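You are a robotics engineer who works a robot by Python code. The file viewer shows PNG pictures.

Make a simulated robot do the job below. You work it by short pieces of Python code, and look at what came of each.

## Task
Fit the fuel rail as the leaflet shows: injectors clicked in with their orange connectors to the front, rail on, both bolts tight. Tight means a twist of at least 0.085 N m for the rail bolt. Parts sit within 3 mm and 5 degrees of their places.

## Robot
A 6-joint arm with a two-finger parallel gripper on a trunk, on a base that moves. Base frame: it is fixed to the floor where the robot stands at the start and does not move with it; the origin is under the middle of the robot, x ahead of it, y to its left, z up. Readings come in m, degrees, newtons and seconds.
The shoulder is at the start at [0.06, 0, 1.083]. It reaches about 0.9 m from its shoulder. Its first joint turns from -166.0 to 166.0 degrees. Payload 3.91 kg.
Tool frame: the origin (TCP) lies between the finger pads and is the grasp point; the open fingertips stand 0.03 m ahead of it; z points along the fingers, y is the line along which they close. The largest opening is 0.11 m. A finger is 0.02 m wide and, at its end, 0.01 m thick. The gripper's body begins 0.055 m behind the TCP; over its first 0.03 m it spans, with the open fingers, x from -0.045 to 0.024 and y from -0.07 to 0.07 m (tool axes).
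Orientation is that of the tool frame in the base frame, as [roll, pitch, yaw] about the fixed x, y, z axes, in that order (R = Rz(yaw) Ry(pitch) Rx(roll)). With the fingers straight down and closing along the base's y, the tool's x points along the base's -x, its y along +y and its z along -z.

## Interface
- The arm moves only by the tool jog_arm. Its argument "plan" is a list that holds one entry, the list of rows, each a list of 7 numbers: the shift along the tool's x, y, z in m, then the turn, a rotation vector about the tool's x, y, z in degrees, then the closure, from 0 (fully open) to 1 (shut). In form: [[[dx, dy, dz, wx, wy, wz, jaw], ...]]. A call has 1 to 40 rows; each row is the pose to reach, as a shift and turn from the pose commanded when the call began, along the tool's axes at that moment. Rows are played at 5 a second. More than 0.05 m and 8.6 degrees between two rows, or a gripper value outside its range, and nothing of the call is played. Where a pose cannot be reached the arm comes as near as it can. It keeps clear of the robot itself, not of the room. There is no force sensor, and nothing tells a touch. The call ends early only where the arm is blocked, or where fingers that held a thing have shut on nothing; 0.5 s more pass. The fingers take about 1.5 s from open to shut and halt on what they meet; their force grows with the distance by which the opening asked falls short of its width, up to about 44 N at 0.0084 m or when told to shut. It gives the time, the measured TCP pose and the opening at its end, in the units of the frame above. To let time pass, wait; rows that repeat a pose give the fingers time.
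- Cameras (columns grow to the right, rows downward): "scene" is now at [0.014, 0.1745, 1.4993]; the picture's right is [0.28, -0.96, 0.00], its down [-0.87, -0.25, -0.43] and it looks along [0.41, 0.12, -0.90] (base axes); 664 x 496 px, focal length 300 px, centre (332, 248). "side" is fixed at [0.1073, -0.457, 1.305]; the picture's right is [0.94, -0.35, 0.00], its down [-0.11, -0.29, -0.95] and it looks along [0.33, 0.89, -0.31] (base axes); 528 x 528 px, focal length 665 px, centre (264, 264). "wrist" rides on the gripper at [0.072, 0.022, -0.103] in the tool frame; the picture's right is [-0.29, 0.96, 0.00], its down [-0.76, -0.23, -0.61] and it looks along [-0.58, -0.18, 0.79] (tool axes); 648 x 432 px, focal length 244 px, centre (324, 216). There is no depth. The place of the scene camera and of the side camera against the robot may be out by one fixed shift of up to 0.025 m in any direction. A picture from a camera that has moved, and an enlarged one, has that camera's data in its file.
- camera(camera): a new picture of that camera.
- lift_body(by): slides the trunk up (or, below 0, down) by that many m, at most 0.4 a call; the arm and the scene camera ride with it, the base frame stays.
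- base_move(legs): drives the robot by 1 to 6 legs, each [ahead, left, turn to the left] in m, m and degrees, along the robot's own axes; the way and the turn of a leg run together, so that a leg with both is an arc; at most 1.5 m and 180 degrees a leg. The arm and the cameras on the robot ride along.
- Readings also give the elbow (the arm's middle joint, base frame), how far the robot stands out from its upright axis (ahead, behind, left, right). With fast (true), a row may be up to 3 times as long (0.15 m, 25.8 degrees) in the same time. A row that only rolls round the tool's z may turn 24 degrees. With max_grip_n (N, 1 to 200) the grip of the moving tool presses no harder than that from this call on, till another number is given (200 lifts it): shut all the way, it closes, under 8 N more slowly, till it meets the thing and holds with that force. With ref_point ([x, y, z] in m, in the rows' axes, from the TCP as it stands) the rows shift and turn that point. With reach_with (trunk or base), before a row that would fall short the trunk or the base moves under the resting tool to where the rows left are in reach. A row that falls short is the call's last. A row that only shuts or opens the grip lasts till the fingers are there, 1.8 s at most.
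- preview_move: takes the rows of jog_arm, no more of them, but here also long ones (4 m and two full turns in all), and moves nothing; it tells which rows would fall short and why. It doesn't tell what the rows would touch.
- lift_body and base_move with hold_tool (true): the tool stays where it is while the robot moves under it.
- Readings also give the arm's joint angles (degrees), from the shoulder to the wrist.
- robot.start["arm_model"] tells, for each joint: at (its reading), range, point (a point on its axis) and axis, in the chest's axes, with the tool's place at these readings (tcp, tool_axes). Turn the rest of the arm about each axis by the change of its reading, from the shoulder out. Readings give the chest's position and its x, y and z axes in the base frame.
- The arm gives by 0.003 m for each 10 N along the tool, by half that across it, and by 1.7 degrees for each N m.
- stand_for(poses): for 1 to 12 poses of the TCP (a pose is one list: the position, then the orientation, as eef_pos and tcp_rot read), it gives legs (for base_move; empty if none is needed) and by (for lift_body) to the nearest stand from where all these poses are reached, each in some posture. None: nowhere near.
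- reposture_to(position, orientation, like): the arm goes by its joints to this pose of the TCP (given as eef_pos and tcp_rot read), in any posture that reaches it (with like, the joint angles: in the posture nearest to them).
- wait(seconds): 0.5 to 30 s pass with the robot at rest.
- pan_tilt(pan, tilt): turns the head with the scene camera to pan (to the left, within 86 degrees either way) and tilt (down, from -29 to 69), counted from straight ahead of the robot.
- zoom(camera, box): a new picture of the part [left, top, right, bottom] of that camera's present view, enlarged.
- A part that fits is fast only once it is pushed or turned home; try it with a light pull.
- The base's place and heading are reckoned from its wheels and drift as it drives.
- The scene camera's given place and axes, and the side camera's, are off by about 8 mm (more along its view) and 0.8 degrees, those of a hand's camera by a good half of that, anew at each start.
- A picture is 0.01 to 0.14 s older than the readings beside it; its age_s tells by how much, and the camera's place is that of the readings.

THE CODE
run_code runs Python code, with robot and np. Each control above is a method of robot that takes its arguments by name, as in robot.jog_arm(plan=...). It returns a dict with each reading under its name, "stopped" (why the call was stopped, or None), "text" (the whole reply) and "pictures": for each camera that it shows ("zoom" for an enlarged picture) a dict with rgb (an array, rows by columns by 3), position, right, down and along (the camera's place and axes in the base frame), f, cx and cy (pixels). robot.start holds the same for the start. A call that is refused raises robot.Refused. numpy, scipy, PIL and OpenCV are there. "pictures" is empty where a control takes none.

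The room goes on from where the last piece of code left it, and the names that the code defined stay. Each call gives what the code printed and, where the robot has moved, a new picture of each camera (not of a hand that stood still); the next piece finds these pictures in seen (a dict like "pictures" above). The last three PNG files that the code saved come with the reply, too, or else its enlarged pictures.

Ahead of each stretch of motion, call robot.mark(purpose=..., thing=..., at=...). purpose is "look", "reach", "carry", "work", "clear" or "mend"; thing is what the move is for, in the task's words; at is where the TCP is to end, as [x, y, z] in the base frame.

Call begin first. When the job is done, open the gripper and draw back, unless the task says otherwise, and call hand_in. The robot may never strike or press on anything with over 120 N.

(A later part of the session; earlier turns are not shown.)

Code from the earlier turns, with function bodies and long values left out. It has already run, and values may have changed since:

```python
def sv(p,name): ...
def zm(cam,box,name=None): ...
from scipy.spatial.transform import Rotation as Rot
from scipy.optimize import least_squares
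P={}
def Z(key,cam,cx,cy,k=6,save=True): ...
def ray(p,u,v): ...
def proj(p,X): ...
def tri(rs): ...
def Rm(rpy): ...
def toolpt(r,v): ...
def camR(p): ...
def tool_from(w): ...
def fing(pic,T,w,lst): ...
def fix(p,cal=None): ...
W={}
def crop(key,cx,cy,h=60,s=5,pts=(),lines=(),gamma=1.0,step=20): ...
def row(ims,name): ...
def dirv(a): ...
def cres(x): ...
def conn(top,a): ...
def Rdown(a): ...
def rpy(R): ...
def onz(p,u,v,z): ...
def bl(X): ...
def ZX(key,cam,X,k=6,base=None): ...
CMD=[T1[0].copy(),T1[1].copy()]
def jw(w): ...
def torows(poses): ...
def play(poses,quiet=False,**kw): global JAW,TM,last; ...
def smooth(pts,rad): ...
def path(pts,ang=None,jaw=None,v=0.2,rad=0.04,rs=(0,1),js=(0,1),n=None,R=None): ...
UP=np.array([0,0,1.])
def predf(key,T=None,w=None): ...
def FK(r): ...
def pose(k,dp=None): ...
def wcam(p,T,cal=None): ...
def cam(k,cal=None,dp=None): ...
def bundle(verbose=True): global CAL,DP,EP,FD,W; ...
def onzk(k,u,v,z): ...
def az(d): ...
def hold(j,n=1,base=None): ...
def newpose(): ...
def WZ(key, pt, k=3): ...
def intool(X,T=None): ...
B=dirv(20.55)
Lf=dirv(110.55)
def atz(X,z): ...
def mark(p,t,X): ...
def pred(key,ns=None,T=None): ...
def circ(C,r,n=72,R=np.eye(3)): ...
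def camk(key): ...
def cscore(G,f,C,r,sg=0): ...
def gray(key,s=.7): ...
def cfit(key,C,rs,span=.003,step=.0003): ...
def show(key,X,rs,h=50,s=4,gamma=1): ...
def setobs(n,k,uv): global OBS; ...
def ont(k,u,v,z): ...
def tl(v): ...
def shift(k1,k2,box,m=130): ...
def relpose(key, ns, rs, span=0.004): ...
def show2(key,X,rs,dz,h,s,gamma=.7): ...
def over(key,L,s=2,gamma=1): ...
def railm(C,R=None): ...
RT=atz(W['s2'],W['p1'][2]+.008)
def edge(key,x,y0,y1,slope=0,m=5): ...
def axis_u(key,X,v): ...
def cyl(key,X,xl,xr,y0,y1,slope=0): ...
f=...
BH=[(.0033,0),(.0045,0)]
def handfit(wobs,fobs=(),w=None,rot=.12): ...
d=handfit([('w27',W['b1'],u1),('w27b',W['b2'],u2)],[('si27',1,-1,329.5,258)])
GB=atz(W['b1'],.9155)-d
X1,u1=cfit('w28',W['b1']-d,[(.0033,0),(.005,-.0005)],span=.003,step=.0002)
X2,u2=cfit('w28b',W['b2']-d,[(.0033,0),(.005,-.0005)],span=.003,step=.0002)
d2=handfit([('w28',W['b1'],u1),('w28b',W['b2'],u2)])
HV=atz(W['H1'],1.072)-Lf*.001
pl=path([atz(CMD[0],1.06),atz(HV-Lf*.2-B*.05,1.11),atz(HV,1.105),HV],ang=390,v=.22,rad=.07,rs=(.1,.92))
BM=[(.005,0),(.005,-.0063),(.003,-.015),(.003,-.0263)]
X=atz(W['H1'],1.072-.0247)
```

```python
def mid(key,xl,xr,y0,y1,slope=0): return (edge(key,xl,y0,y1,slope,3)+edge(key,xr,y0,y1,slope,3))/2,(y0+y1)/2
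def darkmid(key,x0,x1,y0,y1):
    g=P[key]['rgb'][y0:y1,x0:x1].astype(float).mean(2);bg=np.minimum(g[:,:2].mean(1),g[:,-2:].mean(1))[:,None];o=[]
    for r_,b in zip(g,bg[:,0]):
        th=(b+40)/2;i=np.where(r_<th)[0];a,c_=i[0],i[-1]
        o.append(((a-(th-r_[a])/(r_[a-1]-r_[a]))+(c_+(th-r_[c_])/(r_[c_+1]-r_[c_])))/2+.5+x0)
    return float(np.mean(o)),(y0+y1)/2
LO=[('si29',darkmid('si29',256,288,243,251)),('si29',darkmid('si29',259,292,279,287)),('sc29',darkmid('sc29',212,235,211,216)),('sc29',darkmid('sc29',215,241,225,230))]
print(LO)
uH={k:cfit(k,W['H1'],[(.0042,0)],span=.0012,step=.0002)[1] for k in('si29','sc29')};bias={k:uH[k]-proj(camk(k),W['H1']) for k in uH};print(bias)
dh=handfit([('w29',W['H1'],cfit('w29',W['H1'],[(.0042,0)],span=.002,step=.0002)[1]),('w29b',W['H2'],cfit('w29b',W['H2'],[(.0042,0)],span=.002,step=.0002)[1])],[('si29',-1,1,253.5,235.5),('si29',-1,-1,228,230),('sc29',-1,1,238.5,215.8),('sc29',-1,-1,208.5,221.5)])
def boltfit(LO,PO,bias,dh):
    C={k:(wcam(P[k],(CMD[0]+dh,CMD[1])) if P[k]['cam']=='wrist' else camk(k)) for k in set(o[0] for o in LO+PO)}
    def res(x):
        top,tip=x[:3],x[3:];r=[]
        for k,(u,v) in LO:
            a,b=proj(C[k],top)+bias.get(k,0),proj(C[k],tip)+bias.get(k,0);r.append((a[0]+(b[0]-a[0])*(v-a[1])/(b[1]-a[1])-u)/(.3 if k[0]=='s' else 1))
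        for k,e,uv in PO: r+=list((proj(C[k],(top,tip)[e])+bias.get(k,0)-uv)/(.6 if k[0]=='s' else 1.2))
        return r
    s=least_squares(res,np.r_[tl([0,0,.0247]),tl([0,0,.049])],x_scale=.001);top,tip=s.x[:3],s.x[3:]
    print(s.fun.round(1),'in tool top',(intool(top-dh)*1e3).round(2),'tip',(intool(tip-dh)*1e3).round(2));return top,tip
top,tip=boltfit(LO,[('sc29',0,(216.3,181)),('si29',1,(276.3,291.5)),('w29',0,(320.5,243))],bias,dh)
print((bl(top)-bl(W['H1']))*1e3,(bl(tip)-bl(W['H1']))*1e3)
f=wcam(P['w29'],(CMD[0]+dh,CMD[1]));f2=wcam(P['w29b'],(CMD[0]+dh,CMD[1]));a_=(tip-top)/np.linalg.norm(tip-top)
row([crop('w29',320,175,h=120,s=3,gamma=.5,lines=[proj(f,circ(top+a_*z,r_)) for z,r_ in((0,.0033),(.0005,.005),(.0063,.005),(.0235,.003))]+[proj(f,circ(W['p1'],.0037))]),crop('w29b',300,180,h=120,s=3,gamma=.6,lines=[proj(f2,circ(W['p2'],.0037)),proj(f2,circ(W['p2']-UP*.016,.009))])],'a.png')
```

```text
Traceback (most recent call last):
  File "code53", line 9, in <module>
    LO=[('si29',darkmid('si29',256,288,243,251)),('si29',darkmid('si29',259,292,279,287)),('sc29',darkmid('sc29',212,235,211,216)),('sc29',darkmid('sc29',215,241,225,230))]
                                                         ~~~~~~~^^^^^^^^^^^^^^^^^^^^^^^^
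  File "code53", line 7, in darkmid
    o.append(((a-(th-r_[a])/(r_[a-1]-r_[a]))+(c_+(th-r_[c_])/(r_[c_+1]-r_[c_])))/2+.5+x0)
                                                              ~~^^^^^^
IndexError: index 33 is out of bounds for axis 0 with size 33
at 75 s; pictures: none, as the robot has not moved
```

```python
for k,x0,x1,y0,y1 in(('si29',256,290,243,250),('si29',259,292,279,286),('sc29',209,238,212,215),('sc29',215,242,226,229)):
    print(k,y0,x0,P[k]['rgb'][y0:y1,x0:x1].astype(float).mean((0,2)).round().astype(int).tolist())
def darkmid(key,xc,hw,y0,y1):
    x0=int(xc-hw-5);g=P[key]['rgb'][y0:y1,x0:int(xc+hw+6)].astype(float).mean((0,2));dg=np.diff(g);o=[]
    for sg,sl in((-1,slice(1,9)),(1,slice(len(dg)-9,len(dg)-1))):
        q=np.maximum(dg*sg,0);i=q[sl].argmax()+sl.start;o.append((np.arange(i-1,i+2)*q[i-1:i+2]).sum()/q[i-1:i+2].sum()+1+x0)
    return float(np.mean(o)),(y0+y1)/2
LO=[('si29',darkmid('si29',272,10,243,250)),('si29',darkmid('si29',275.5,10,279,286)),('sc29',darkmid('sc29',224,8.5,212,215)),('sc29',darkmid('sc29',228,8.5,226,229))]
print(LO)
uH={k:cfit(k,W['H1'],[(.0042,0)],span=.0012,step=.0002)[1] for k in('si29','sc29')};bias={k:uH[k]-proj(camk(k),W['H1']) for k in uH};print(bias)
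dh=handfit([('w29',W['H1'],cfit('w29',W['H1'],[(.0042,0)],span=.002,step=.0002)[1]),('w29b',W['H2'],cfit('w29b',W['H2'],[(.0042,0)],span=.002,step=.0002)[1])],[('si29',-1,1,253.5,235.5),('si29',-1,-1,228,230),('sc29',-1,1,238.5,215.8),('sc29',-1,-1,208.5,221.5)])
def boltfit(LO,PO,bias,dh):
    C={k:(wcam(P[k],(CMD[0]+dh,CMD[1])) if P[k]['cam']=='wrist' else camk(k)) for k in set(o[0] for o in LO+PO)}
    def res(x):
        top,tip=x[:3],x[3:];r=[]
        for k,(u,v) in LO:
            a,b=proj(C[k],top)+bias.get(k,0),proj(C[k],tip)+bias.get(k,0);r.append((a[0]+(b[0]-a[0])*(v-a[1])/(b[1]-a[1])-u)/(.3 if k[0]=='s' else 1))
        for k,e,uv in PO: r+=list((proj(C[k],(top,tip)[e])+bias.get(k,0)-uv)/(.6 if k[0]=='s' else 1.2))
        return r
    s=least_squares(res,np.r_[tl([0,0,.0247]),tl([0,0,.049])],x_scale=.001);top,tip=s.x[:3],s.x[3:]
    print(s.fun.round(1),'in tool top',(intool(top-dh)*1e3).round(2),'tip',(intool(tip-dh)*1e3).round(2));return top,tip
top,tip=boltfit(LO,[('sc29',0,(216.3,181)),('si29',1,(276.3,291.5)),('w29',0,(320.5,243))],bias,dh)
print((bl(top)-bl(W['H1']))*1e3,(bl(tip)-bl(W['H1']))*1e3)
f=wcam(P['w29'],(CMD[0]+dh,CMD[1]));f2=wcam(P['w29b'],(CMD[0]+dh,CMD[1]));a_=(tip-top)/np.linalg.norm(tip-top)
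row([crop('w29',320,175,h=120,s=3,gamma=.5,lines=[proj(f,circ(top+a_*z,r_)) for z,r_ in((0,.0033),(.0005,.005),(.0063,.005),(.0235,.003))]+[proj(f,circ(W['p1'],.0037))]),crop('w29b',300,180,h=120,s=3,gamma=.6,lines=[proj(f2,circ(W['p2'],.0037)),proj(f2,circ(W['p2']-UP*.016,.009))])],'a.png')
```

```text
si29 243 256 [218, 218, 217, 219, 233, 180, 31, 15, 22, 25, 28, 30, 28, 25, 21, 22, 20, 18, 10, 10, 11, 14, 16, 16, 10, 75, 197, 228, 215, 215, 215, 215, 215, 215]
si29 279 259 [62, 62, 63, 63, 63, 63, 62, 34, 17, 22, 26, 30, 29, 28, 25, 24, 22, 25, 25, 20, 23, 26, 26, 25, 22, 27, 93, 151, 151, 151, 158, 170, 170]
sc29 212 209 [150, 144, 146, 148, 155, 121, 32, 3, 10, 11, 15, 24, 37, 43, 43, 39, 30, 20, 18, 21, 28, 36, 33, 73, 145, 162, 162, 144, 82]
sc29 226 215 [161, 162, 176, 150, 43, 6, 15, 19, 25, 35, 47, 59, 62, 59, 49, 35, 27, 29, 44, 51, 42, 85, 159, 172, 160, 159, 160]
[('si29', (271.8409857386871, 246.5)), ('si29', (275.8702088444701, 282.5)), ('sc29', (223.8911711377243, 213.5)), ('sc29', (227.91555606617646, 227.5))]
{'si29': array([-0.25899093,  0.2357748 ]), 'sc29': array([ 0.48979469, -0.19039888])}
actual-cmd [-0.09 -0.62  0.06] BL [-0.3 -0.6  0.1] [-0.01  0.02  0.  ] [-0.1 -0.6  0.1 -0.   0.7  0.4  0.7 -0.1 -0.5  0.2 -0.3  0.  -0.  -0.2
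  0.  -0.1  0.1  0. ]
[ 0.6 -0.6  0.2 -0.1 -2.3  0.4  0.5 -0.1  1.1 -0. ] in tool top [ 0.7  -0.21 23.14] tip [ 0.89  1.81 48.59]
[ 0.3 -1.2 33.3] [ 0.8 -3.2  7.9]
at 75 s; pictures: a.png
```

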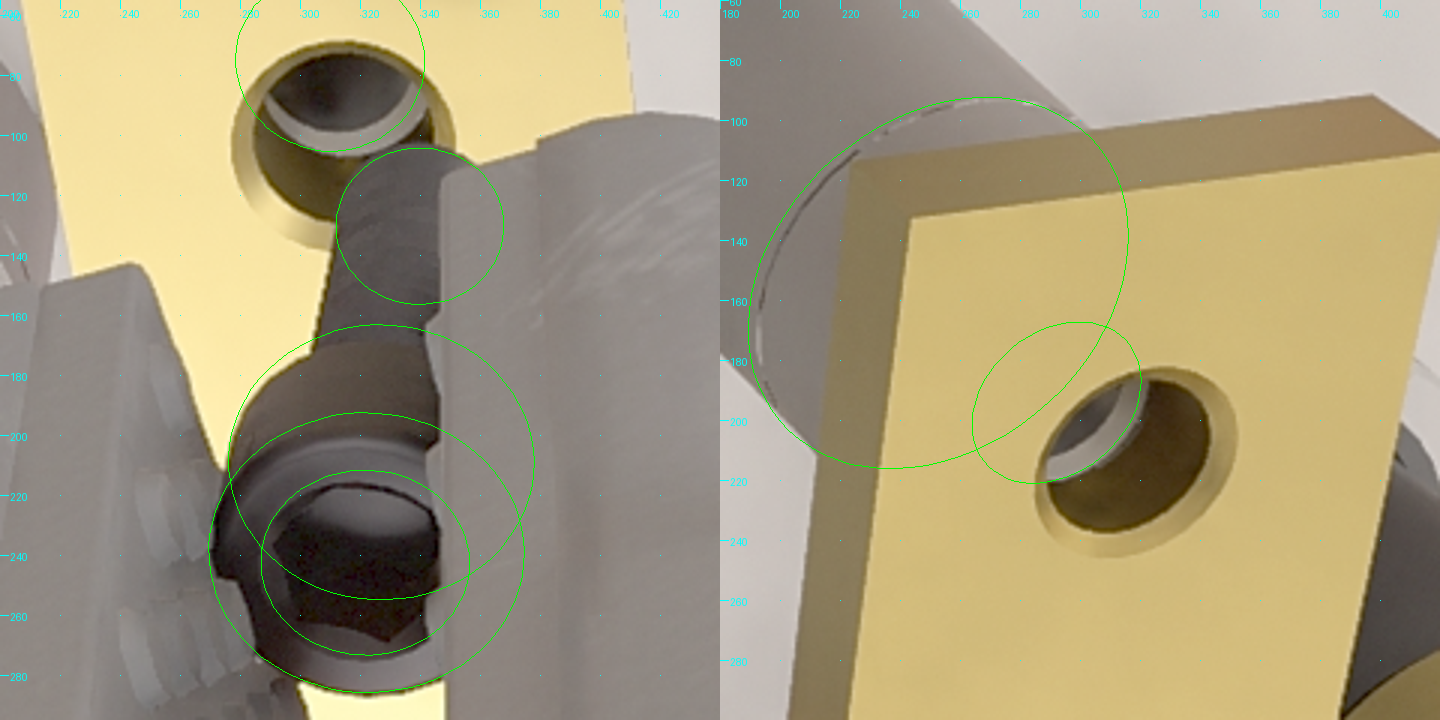

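```python
top,tip=boltfit(LO,[('sc29',0,(215.5,181)),('si29',1,(276.5,291.5)),('w29',0,(320.8,245))],bias,dh)
TIP=intool(tip-dh);TOP=intool(top-dh);ax=(TIP-TOP)/np.linalg.norm(TIP-TOP)
Rn=CMD[1]@Rot.from_rotvec(np.cross(ax,[0,0,1])).as_matrix();print(Rn@ax)
AX1=W['H1']+Lf*.00025-dh   # commanded place of the bolt's axis at the tab's top
def tcp_for(tipw,R): return tipw-R@TIP
mark('carry','first rail bolt',tcp_for(AX1-UP*.0088,Rn))
t0=tip-dh;R_0=CMD[1].copy();rv=Rot.from_matrix(R_0.T@Rn).as_rotvec();pl=[]
for s,z in((.2,7.6),(.6,6.5),(.9,5),(1,3.2),(1,1.2),(1,-1),(1,-3.5),(1,-6),(1,-7.8),(1,-8.8)):
    R=R_0@Rot.from_rotvec(rv*s).as_matrix();pl.append((tcp_for(atz(t0+(AX1-t0)*s,AX1[2]+z/1e3),R),R,1.0))
play(pl)
def look(i,H='H1',O='H2'):
    WZ('w%d'%i,[0,0,.03],k=6);ZX('si%d'%i,'side',W[H]+UP*.015);ZX('sc%d'%i,'scene',RT+UP*.02+B*.02)
    m=[(.0042,0),(.005,.006),(.005,.016)]
    row([show2('si%d'%i,W[H],m,.008,50,6,.6),show2('sc%d'%i,W[H],m,.008,50,6,.6),crop('w%d'%i,320,205,h=100,s=3,gamma=.5)],'a.png')
look(30);print('in hand',shift('w29','w30',(272,170,345,285),20),'rail',shift('si29','si30',(400,355,505,415),6));pred('si30',[]);pred('sc30',[])
```

```text
[ 0.2 -0.3  0.1 -0.1 -1.2  0.1  0.4 -0.   0.6 -0.1] in tool top [ 0.61 -0.26 22.96] tip [ 0.93  1.82 48.6 ]
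[ 5.72977016e-05 -7.11619469e-05 -9.99999996e-01]
t 77.0 stopped None w 0.0087 tcp [0.3297 0.5962 1.0542] err mm [ 0.1 -0.7 -1.1] deg [-0.42 -0.21  0.22] eef-cam [-0.  2.  1.] q [-45.0, 38.7, 0.0, 67.9, 4.5, 73.1, -165.9] chest 1.0824
in hand [-0.01 -0.12  0.99] rail [ 0.47 -0.76  0.97]
si30 {'p1': (269.0, 343.6), 'p2': (436.8, 407.4), 'H1': (269.0, 316.8), 'H2': (437.6, 379.2)}
  fingers {(1, 1): (302.5, 280.4), (-1, 1): (251.1, 293.6), (1, -1): (277.2, 271.4), (-1, -1): (225.8, 284.5)}
sc30 {'p1': (222.8, 266.6), 'p2': (445.8, 254.3), 's1': (139.3, 471.1), 's2': (349.9, 458.1), 's3': (558.7, 445.3), 'H1': (221.9, 251.1), 'H2': (447.3, 238.5)}
  fingers {(1, 1): (225.1, 210.4), (-1, 1): (235.4, 251.4), (1, -1): (196.2, 213.9), (-1, -1): (206.1, 255.1)}
at 77 s; pictures: scene, wrist, side, si30.png, sc30.png, a.png
```

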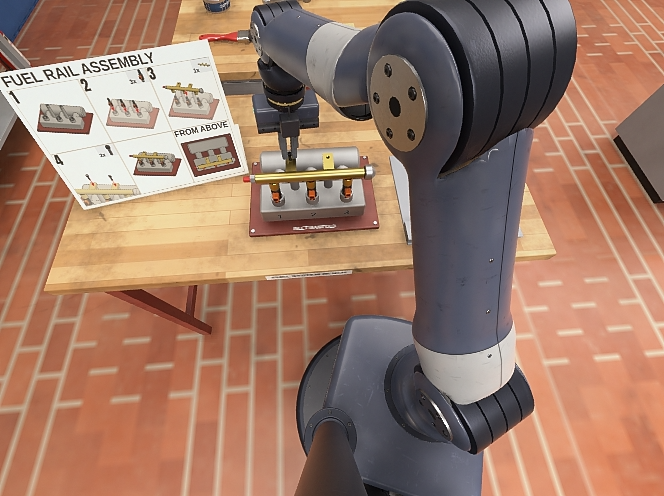

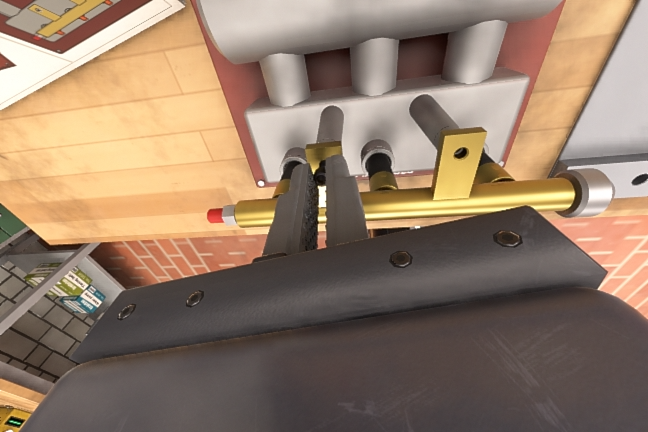

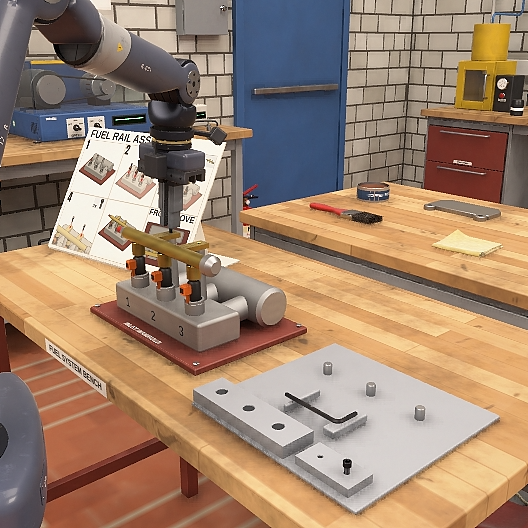

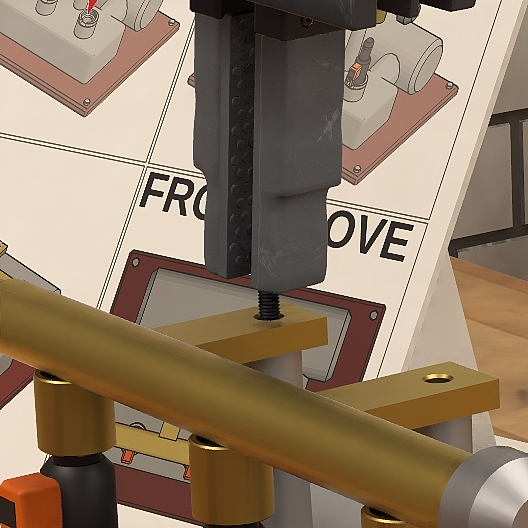

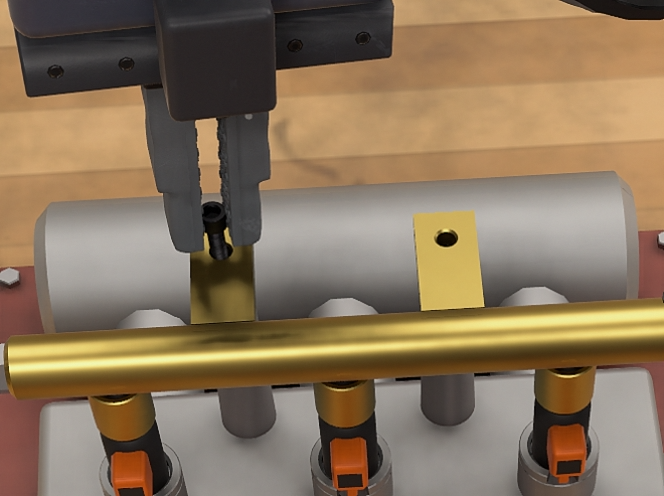

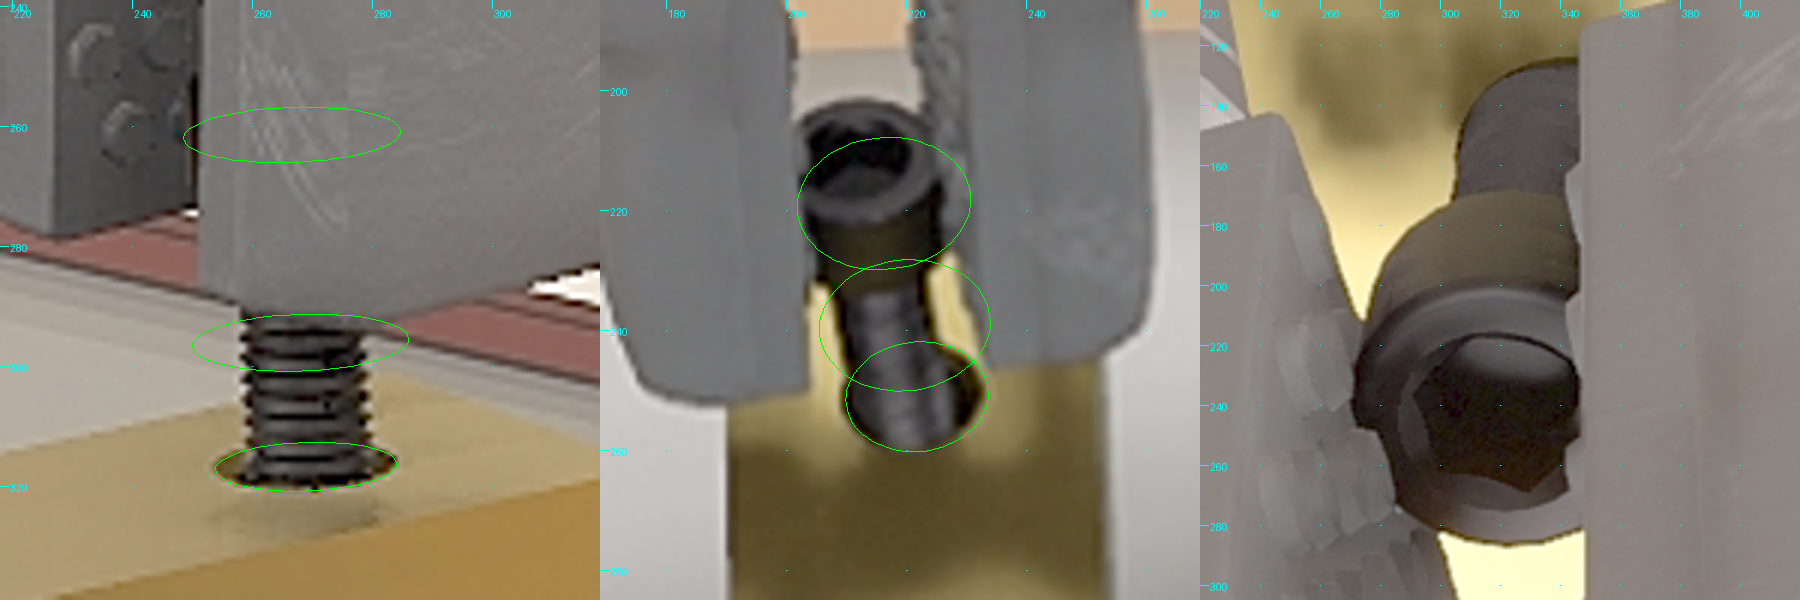

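```python
def ease(total,step,ramp=2):
    n=int(np.ceil(abs(total)/step))+ramp
    while True:
        w=np.minimum(np.minimum(np.arange(1,n+1),np.arange(n,0,-1))/(ramp+1),1);s=np.cumsum(w)/w.sum()
        if abs(total)*w.max()/w.sum()<=step: return s
        n+=1
def spin(axis,deg,dz,jaw,step=23.5,base=None,ramp=1):
    b=base or (CMD[0],CMD[1]);out=[]
    for s in ease(deg,step,ramp):
        Q=Rot.from_euler('z',-deg*s,degrees=True).as_matrix();out.append((axis+Q@(b[0]-axis)+UP*dz*s,Q@b[1],jaw))
    return out
pl=spin(AX1,325,-.001,1.0,step=16,ramp=2);print(len(pl))
mark('work','first rail bolt',pl[-1][0])
print(robot.preview_move(plan=[torows(pl)])['text'])
play(pl,fast=True)
look(31);print('in hand',shift('w29','w31',(272,170,345,285),20),'rail',shift('si29','si31',(400,355,505,415),6));pred('si31',['H1']);pred('sc31',['H1'])
```

```text
23
would fall short: row 13, 14, 15, 16, 17, 18, 19, 20, 21, 22, 23 (row 13: joint 6 at its end (1 is at the shoulder); short by 0.001 m and 168.0 degrees; another posture of the arm reaches the last pose; with reach_with the robot looks for a place from which the rows are in reach)
t 82.0 stopped None w 0.0087 tcp [0.3307 0.5966 1.0535] err mm [ 0.1 -1.1 -0.8] deg [ 0.09 -0.41  0.02] eef-cam [ 1.   0.3 -0.6] q [-44.9, 40.4, 0.0, 65.5, 4.3, 76.6, 159.1] chest 1.0824
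in hand [-0.35 -0.05  0.76] rail [ 0.1  -0.85  0.98]
si31 {'H1': (269.0, 316.8)}
  fingers {(1, 1): (290.6, 279.4), (-1, 1): (276.4, 296.9), (1, -1): (254.7, 275.7), (-1, -1): (239.8, 293.1)}
sc31 {'H1': (222.8, 251.2)}
  fingers {(1, 1): (209.0, 213.2), (-1, 1): (248.6, 240.8), (1, -1): (188.1, 228.3), (-1, -1): (227.8, 256.2)}
at 82 s; pictures: scene, wrist, side, si31.png, sc31.png, a.png
```

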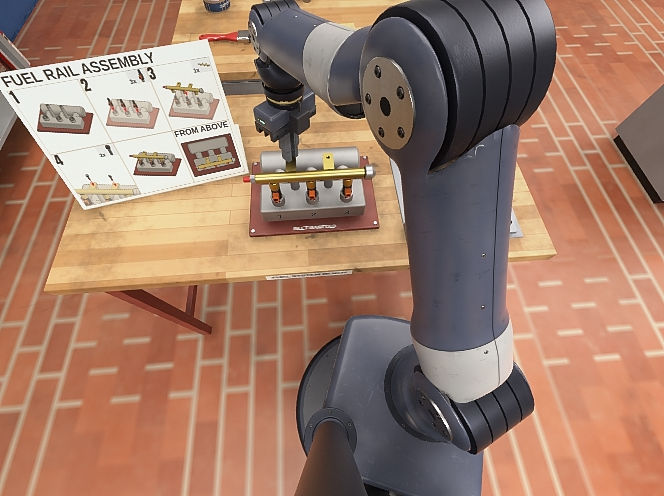

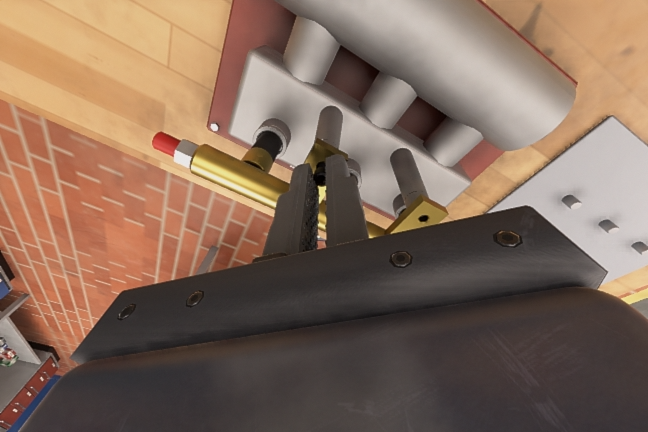

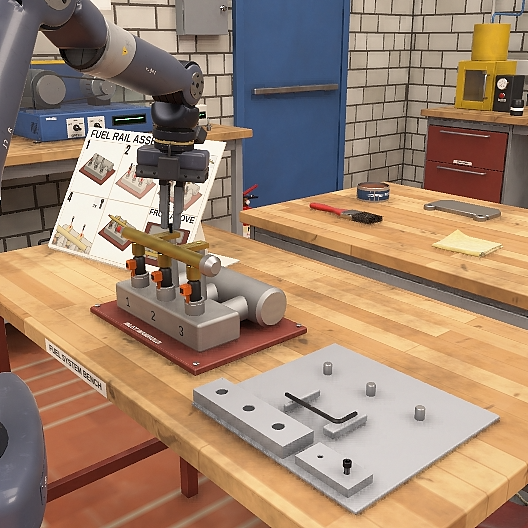

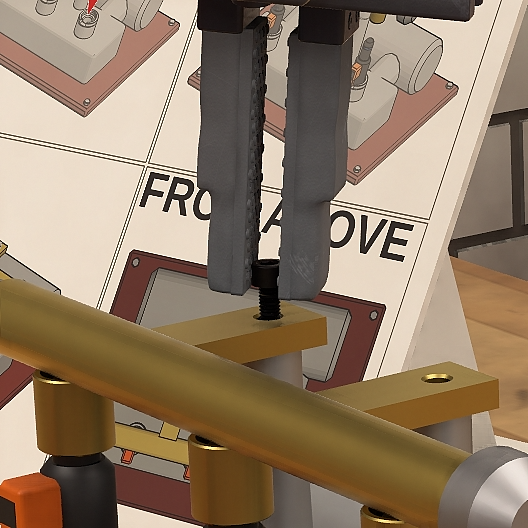

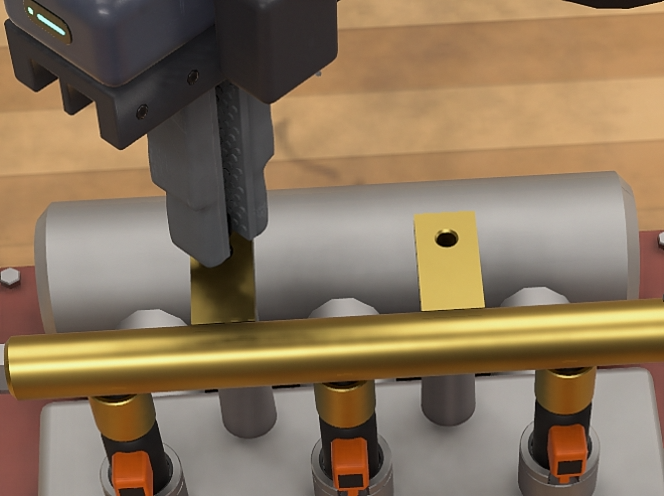

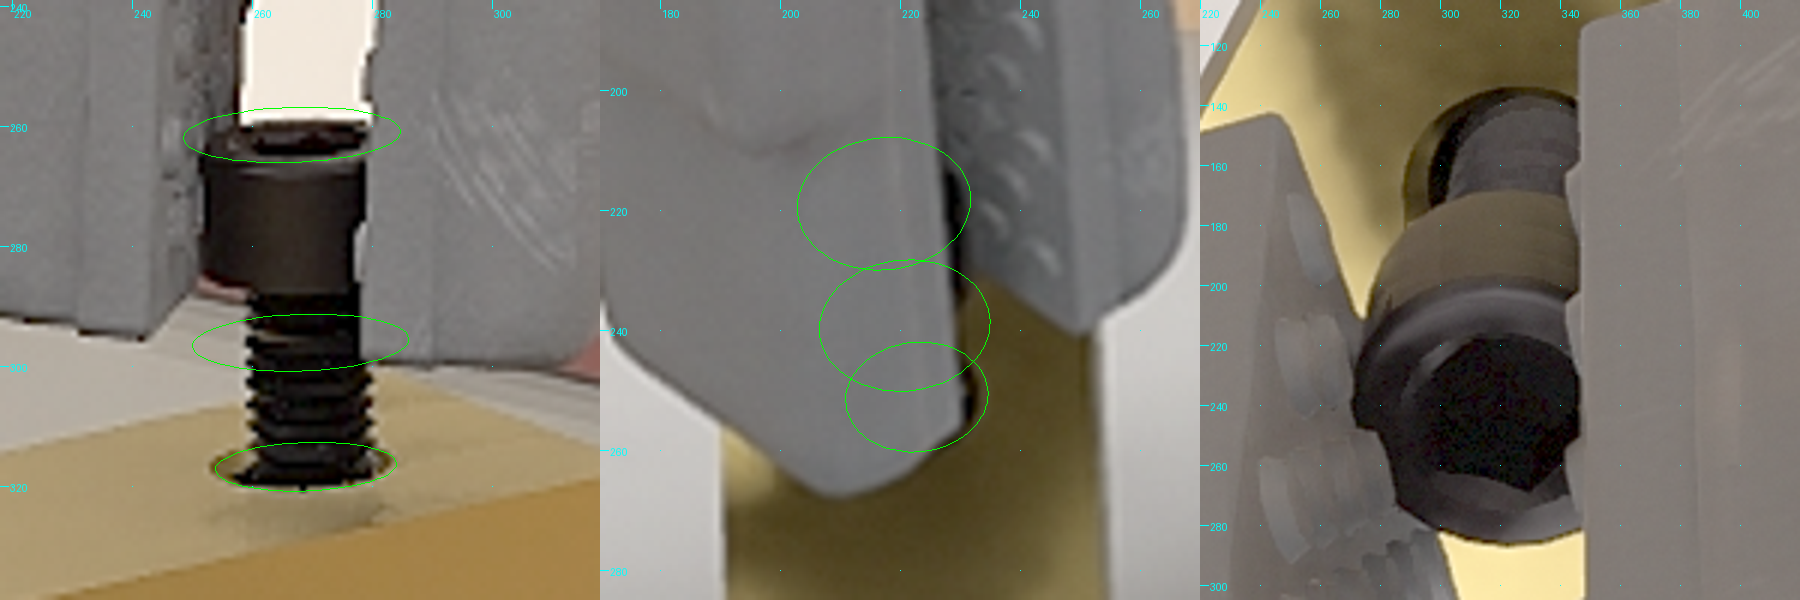

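```python
def torows(poses):
    rows=[];prev=np.zeros(3)
    for p,R,j in poses:
        v=np.degrees(Rot.from_matrix(CMD[1].T@R).as_rotvec());n=np.linalg.norm(v)
        if n>1e-6: v=min((v*(n+360*k)/n for k in(-1,0,1)),key=lambda q:np.linalg.norm(q-prev))
        prev=v;rows.append([float(q) for q in list(CMD[1].T@(p-CMD[0]))+list(v)+[j]])
    return rows
def checked(pl,**kw):
    t=robot.preview_move(plan=[torows(pl)])['text']
    assert t.startswith('every row'),t
    return play(pl,**kw)
def rewind(P1,a0,a1,jaw):
    # open, then wind back from compass angle a0 to a1, ending upright at P1
    E=Rot.from_matrix(CMD[1]@Rdown(a0).T).as_rotvec();c0=tl([0,0,.025]);c1=P1-UP*.025;pl=hold(jaw)
    for s in ease(a1-a0,23.5,1):
        R=Rot.from_rotvec(E*max(0,1-s*1.3)).as_matrix()@Rdown(a0+(a1-a0)*s);pl.append((c0+(c1-c0)*s-R@[0,0,.025],R,jaw))
    return pl
OPEN=jw(.018)
C1=atz(W['p1'],W['H1'][2])-atz(dh,0)*.5
h=.0154
mark('work','first rail bolt',C1+UP*(h+.025))
checked(rewind(C1+UP*(h+.025),65,392,OPEN),fast=True)
def headfit(i,p,h0):
    # height of the head's top over the tab, and the head in the hand
    X=atz(W[p],W['H1'][2]+h0);Xw,uw=cfit('w%d'%i,X,[(.0032,0),(.005,-.0005)],span=.003,step=.0002);return Xw,uw
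look(32);WZ('w32b',intool(W['H2']),k=5)
Xw,uw=headfit(32,'p1',h);Xs,us=cfit('sc32',atz(W['p1'],W['H1'][2]+h),[(.0032,0),(.005,-.0005)],span=.002,step=.0002)
print(uw,us,(bl(Xw)-bl(W['p1']))*1e3,(bl(Xs)-bl(W['p1']))*1e3);pred('si32',['H1']);pred('sc32',['H1'])
```

```text
t 85.9 stopped None w 0.0182 tcp [0.3297 0.5983 1.0563] err mm [ 1.  -0.6  0.4] deg [-0.21 -0.38 -0.08] eef-cam [0.1 1.  0.1] q [-46.8, 39.1, 0.0, 67.0, 0.0, 74.2, -165.1] chest 1.0824
[332.5875022  221.26700614] [217.8415065  230.00332726] [ 2.  -0.5 23.4] [-4.4 -0.6 23.4]
si32 {'H1': (269.0, 316.8)}
  fingers {(1, 1): (316.3, 278.7), (-1, 1): (266.7, 293.2), (1, -1): (265.9, 267.4), (-1, -1): (216.1, 281.6)}
sc32 {'H1': (222.8, 251.4)}
  fingers {(1, 1): (238.2, 204.1), (-1, 1): (250.6, 245.2), (1, -1): (183.2, 215.7), (-1, -1): (194.9, 257.1)}
at 86 s; pictures: scene, wrist, side, sc32.png, a.png, w32b.png
```

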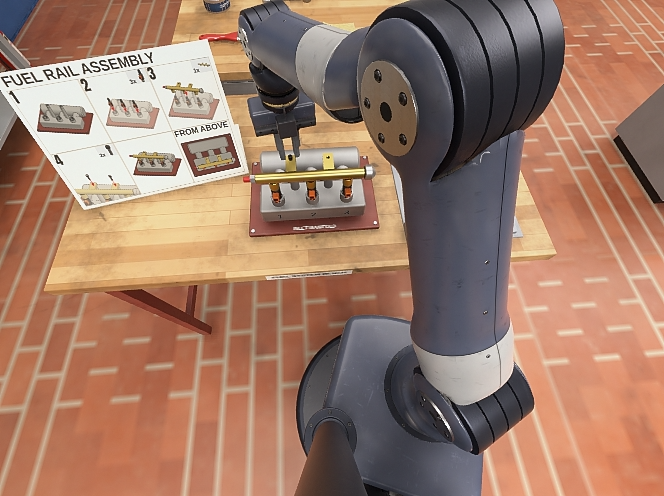

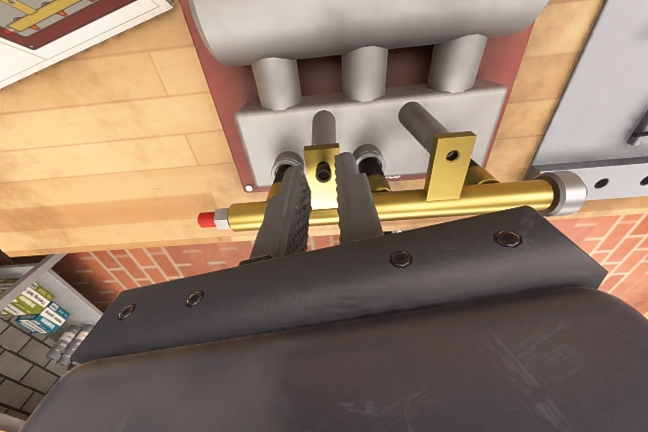

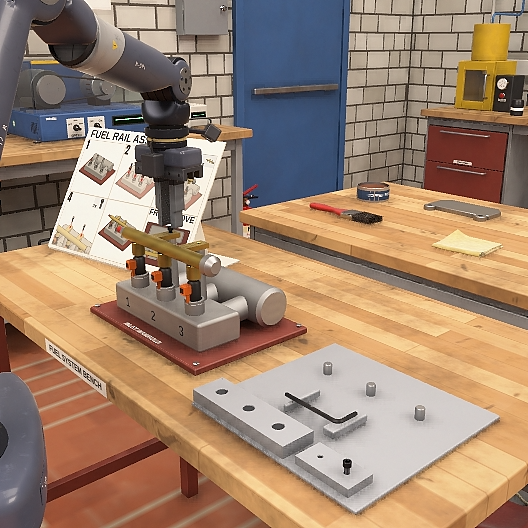

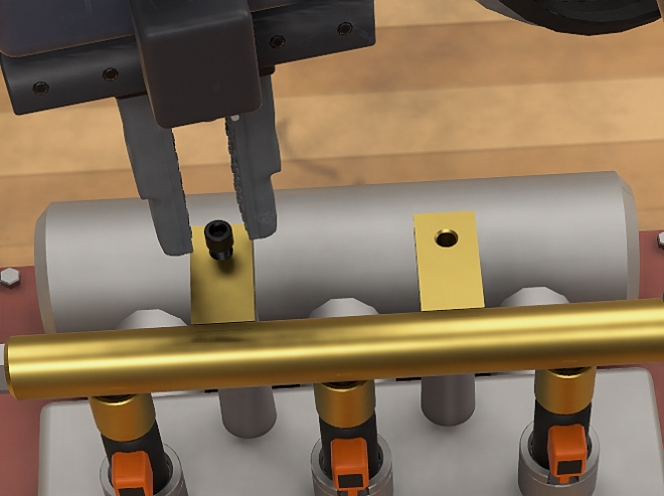

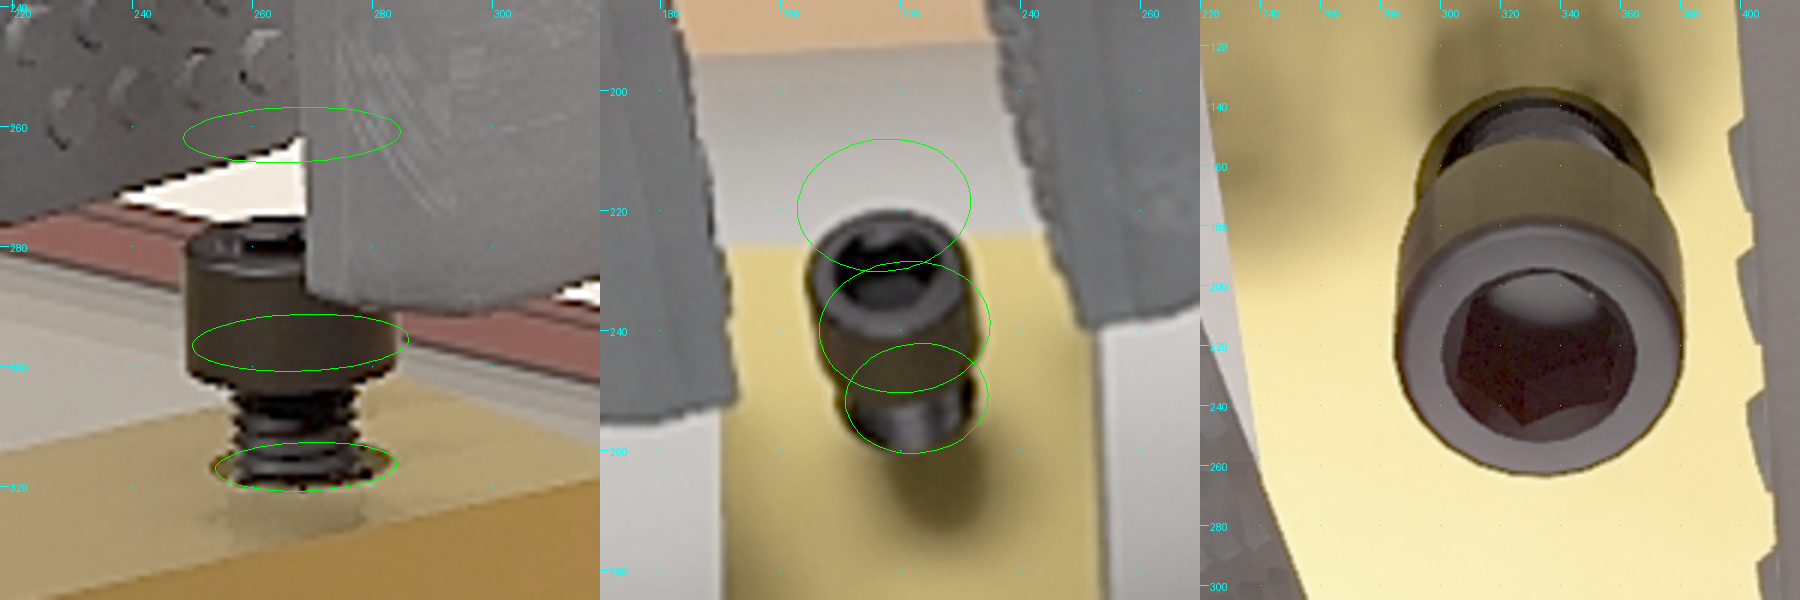

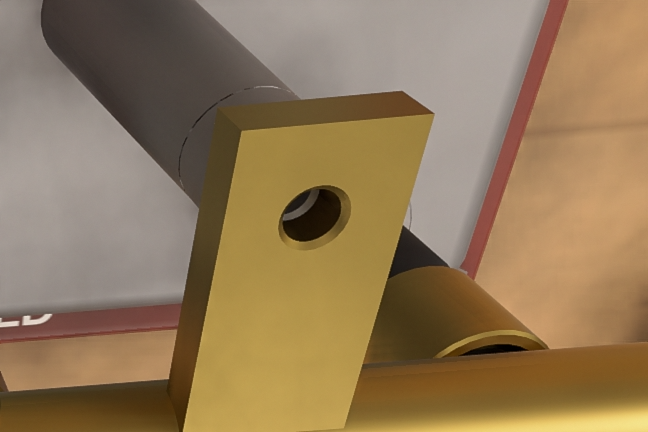

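```python
def headtri(i,us_side,p='p1',h0=.0106):
    Xs,us=cfit('sc%d'%i,atz(W[p],W['H1'][2]+h0),[(.0032,0),(.005,-.0005)],span=.002,step=.0002)
    b=cfit('sc%d'%i,W['H2' if p=='p1' else 'H1'],[(.0042,0)],span=.0012,step=.0002)[1]-proj(camk('sc%d'%i),W['H2' if p=='p1' else 'H1'])
    X,e=tri([ray(camk('sc%d'%i),*us),ray(camk('si%d'%i),*us_side)]);print('head',(bl(X)-bl(atz(W[p],W['H1'][2])))*1e3,np.round(e,5),b.round(1));return X
Xh=headtri(32,(266,279.8))
uH2=cfit('w32b',W['H2'],[(.0042,0)],span=.002,step=.0002)[1]
dh=handfit([('w32',Xh,(332.8,222.5)),('w32b',W['H2'],uH2)],[('si32',-1,1,269,288.5),('sc32',-1,1,250.3,240.2),('sc32',-1,-1,193.5,252.5)])
print('head in tool',intool(Xh-dh)*1e3)
```

```text
head [ 0.  -0.1 10.6] [0.00013 0.00013] [-1.8 -0.8]
actual-cmd [1.01 0.44 1.32] BL [1.1 0.1 1.3] [-0.15 -0.03  0.05] [-1.1 -0.9  2.   0.8  0.9 -0.7 -0.2 -0.2  0.9 -0.5  0.3  0.1  0.4 -1.2
 -0.2  0.4]
head in tool [-1.34869387  0.13640112 31.02348858]
at 86 s; pictures: none, as the robot has not moved
```

```python
C1=atz(W['p1']-dh,W['H1'][2])
g=atz(C1,1.0503)
mark('work','first rail bolt',g-UP*.0018)
pl=path([g],n=3);pl+=hold(1,1,pl[-1]);b=(pl[-1][0]-UP*.0008,pl[-1][1]);pl+=spin(C1,330,-.001,1.0,base=b)
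checked(pl,fast=True)
look(33);pred('si33',['H1']);pred('sc33',['H1'])
```

```text
t 90.5 stopped None w 0.0087 tcp [0.3283 0.5971 1.05  ] err mm [ 0.7 -1.   1.5] deg [ 0.1  -0.07  0.11] eef-cam [ 0.6  1.9 -0.6] q [-46.7, 39.1, 0.0, 68.2, 0.3, 72.7, 165.0] chest 1.0824
si33 {'H1': (269.0, 316.8)}
  fingers {(1, 1): (291.0, 298.4), (-1, 1): (273.2, 316.9), (1, -1): (255.5, 297.0), (-1, -1): (237.1, 315.5)}
sc33 {'H1': (222.4, 251.2)}
  fingers {(1, 1): (212.0, 225.0), (-1, 1): (249.4, 254.7), (1, -1): (190.6, 241.0), (-1, -1): (227.9, 270.9)}
at 91 s; pictures: scene, wrist, side, si33.png, sc33.png, a.png
```

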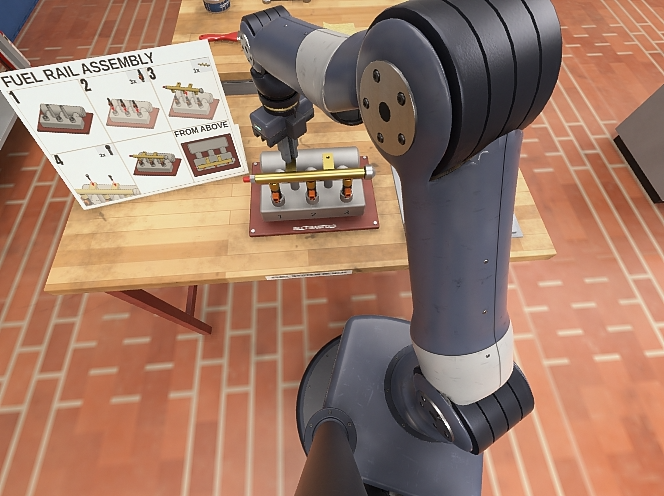

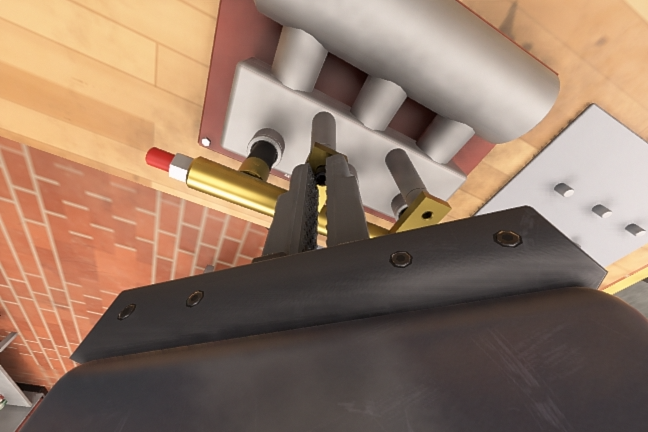

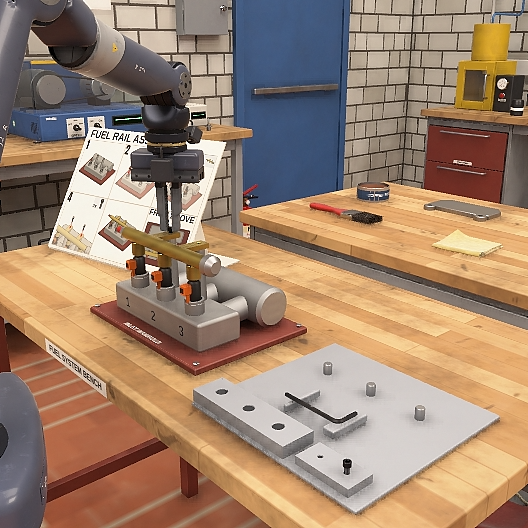

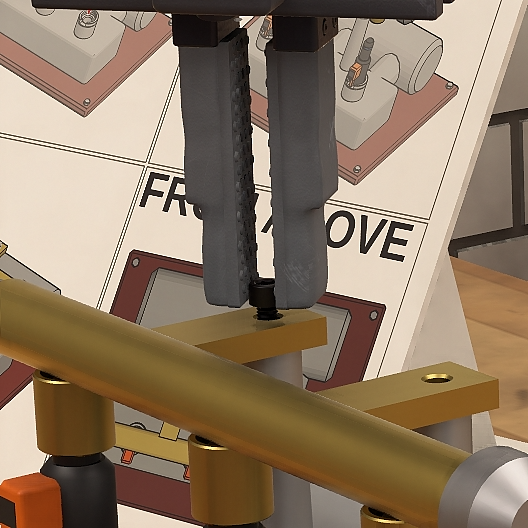

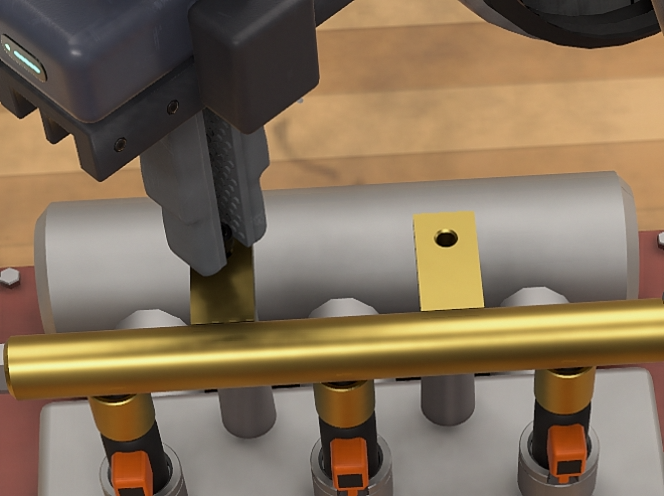

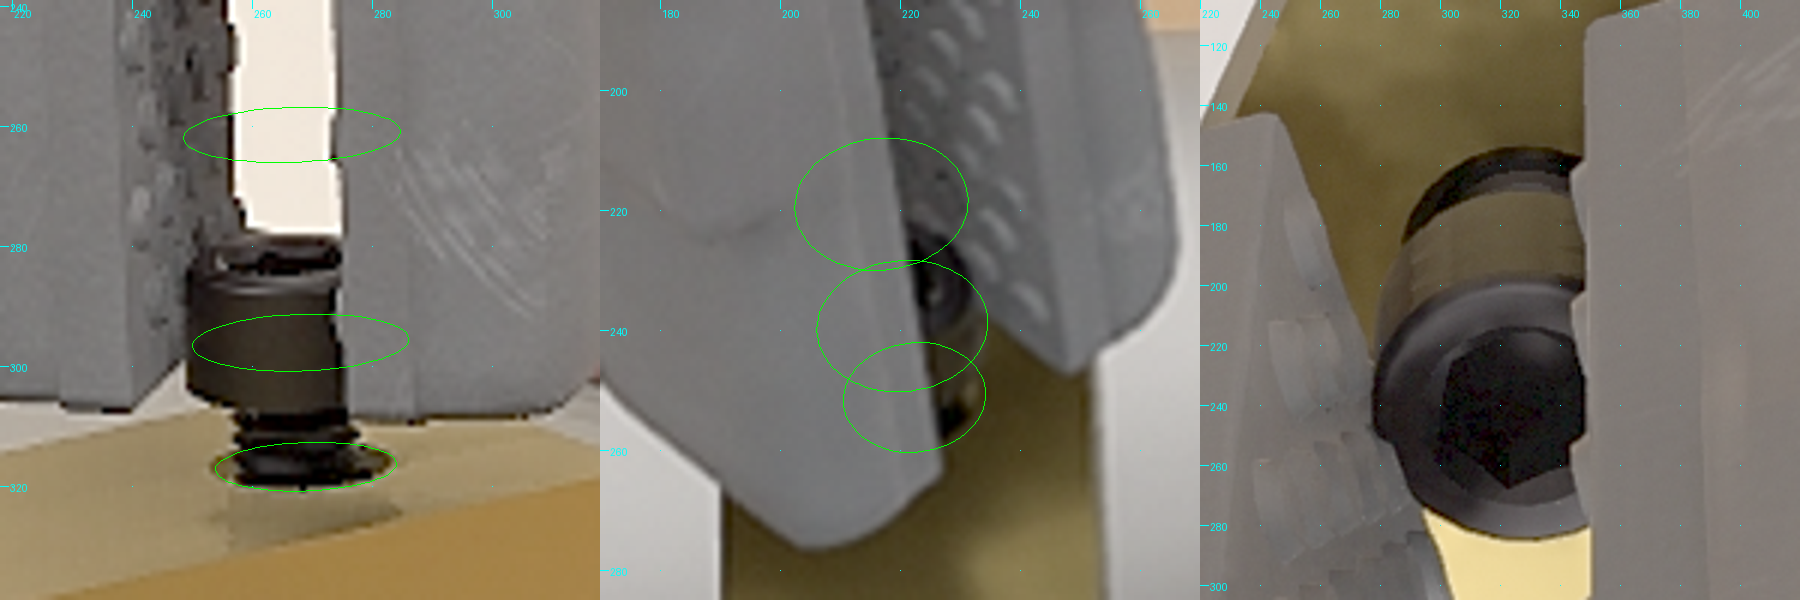

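```python
def stroke(C,zc,deg=330,back=330,pre=.0004):
    # open, wind back, shut, turn
    pl=hold(OPEN);bk=spin(C,-back,0,OPEN);g=atz(C,zc);p0=CMD[0].copy()
    pl+=[(p0+(g-p0)*min(1,(i+1)/3),R,j) for i,(p,R,j) in enumerate(bk)]
    pl+=hold(1,1,pl[-1]);pl+=spin(C,deg,-deg/360*.001-pre,1.0,base=pl[-1][:2])
    return checked(pl,fast=True)
mark('work','first rail bolt',atz(C1,1.0469))
ims=[]
for i,zc in((34,1.0492),(35,1.0483)):
    stroke(C1,zc);look(i);ims+=[crop('si%d'%i,266,295,h=40,s=6,gamma=.6),crop('w%d'%i,320,225,h=80,s=3,gamma=.45)]
    print('head',shift('si33','si%d'%i,(256,274,273,304),12))
row(ims,'a.png')
```

```text
t 98.3 stopped None w 0.0082 tcp [0.3271 0.5972 1.0475] err mm [-0.6 -1.  -0.4] deg [ 0.09 -0.39 -0.15] eef-cam [ 1.4 -0.2  1.3] q [-46.9, 39.3, 0.0, 68.2, 0.0, 72.9, 165.0] chest 1.0824
head [-2.03 -0.01  0.88]
t 106.2 stopped None w 0.0087 tcp [0.3276 0.5959 1.0459] err mm [-0.1 -2.2 -1.1] deg [-0.2  -0.31  0.37] eef-cam [0.6 1.4 0.6] q [-46.9, 39.3, 0.0, 68.4, -0.1, 72.5, 165.5] chest 1.0824
head [-1.81 -0.17  0.87]
at 106 s; pictures: scene, wrist, side, si35.png, sc35.png, a.png
```

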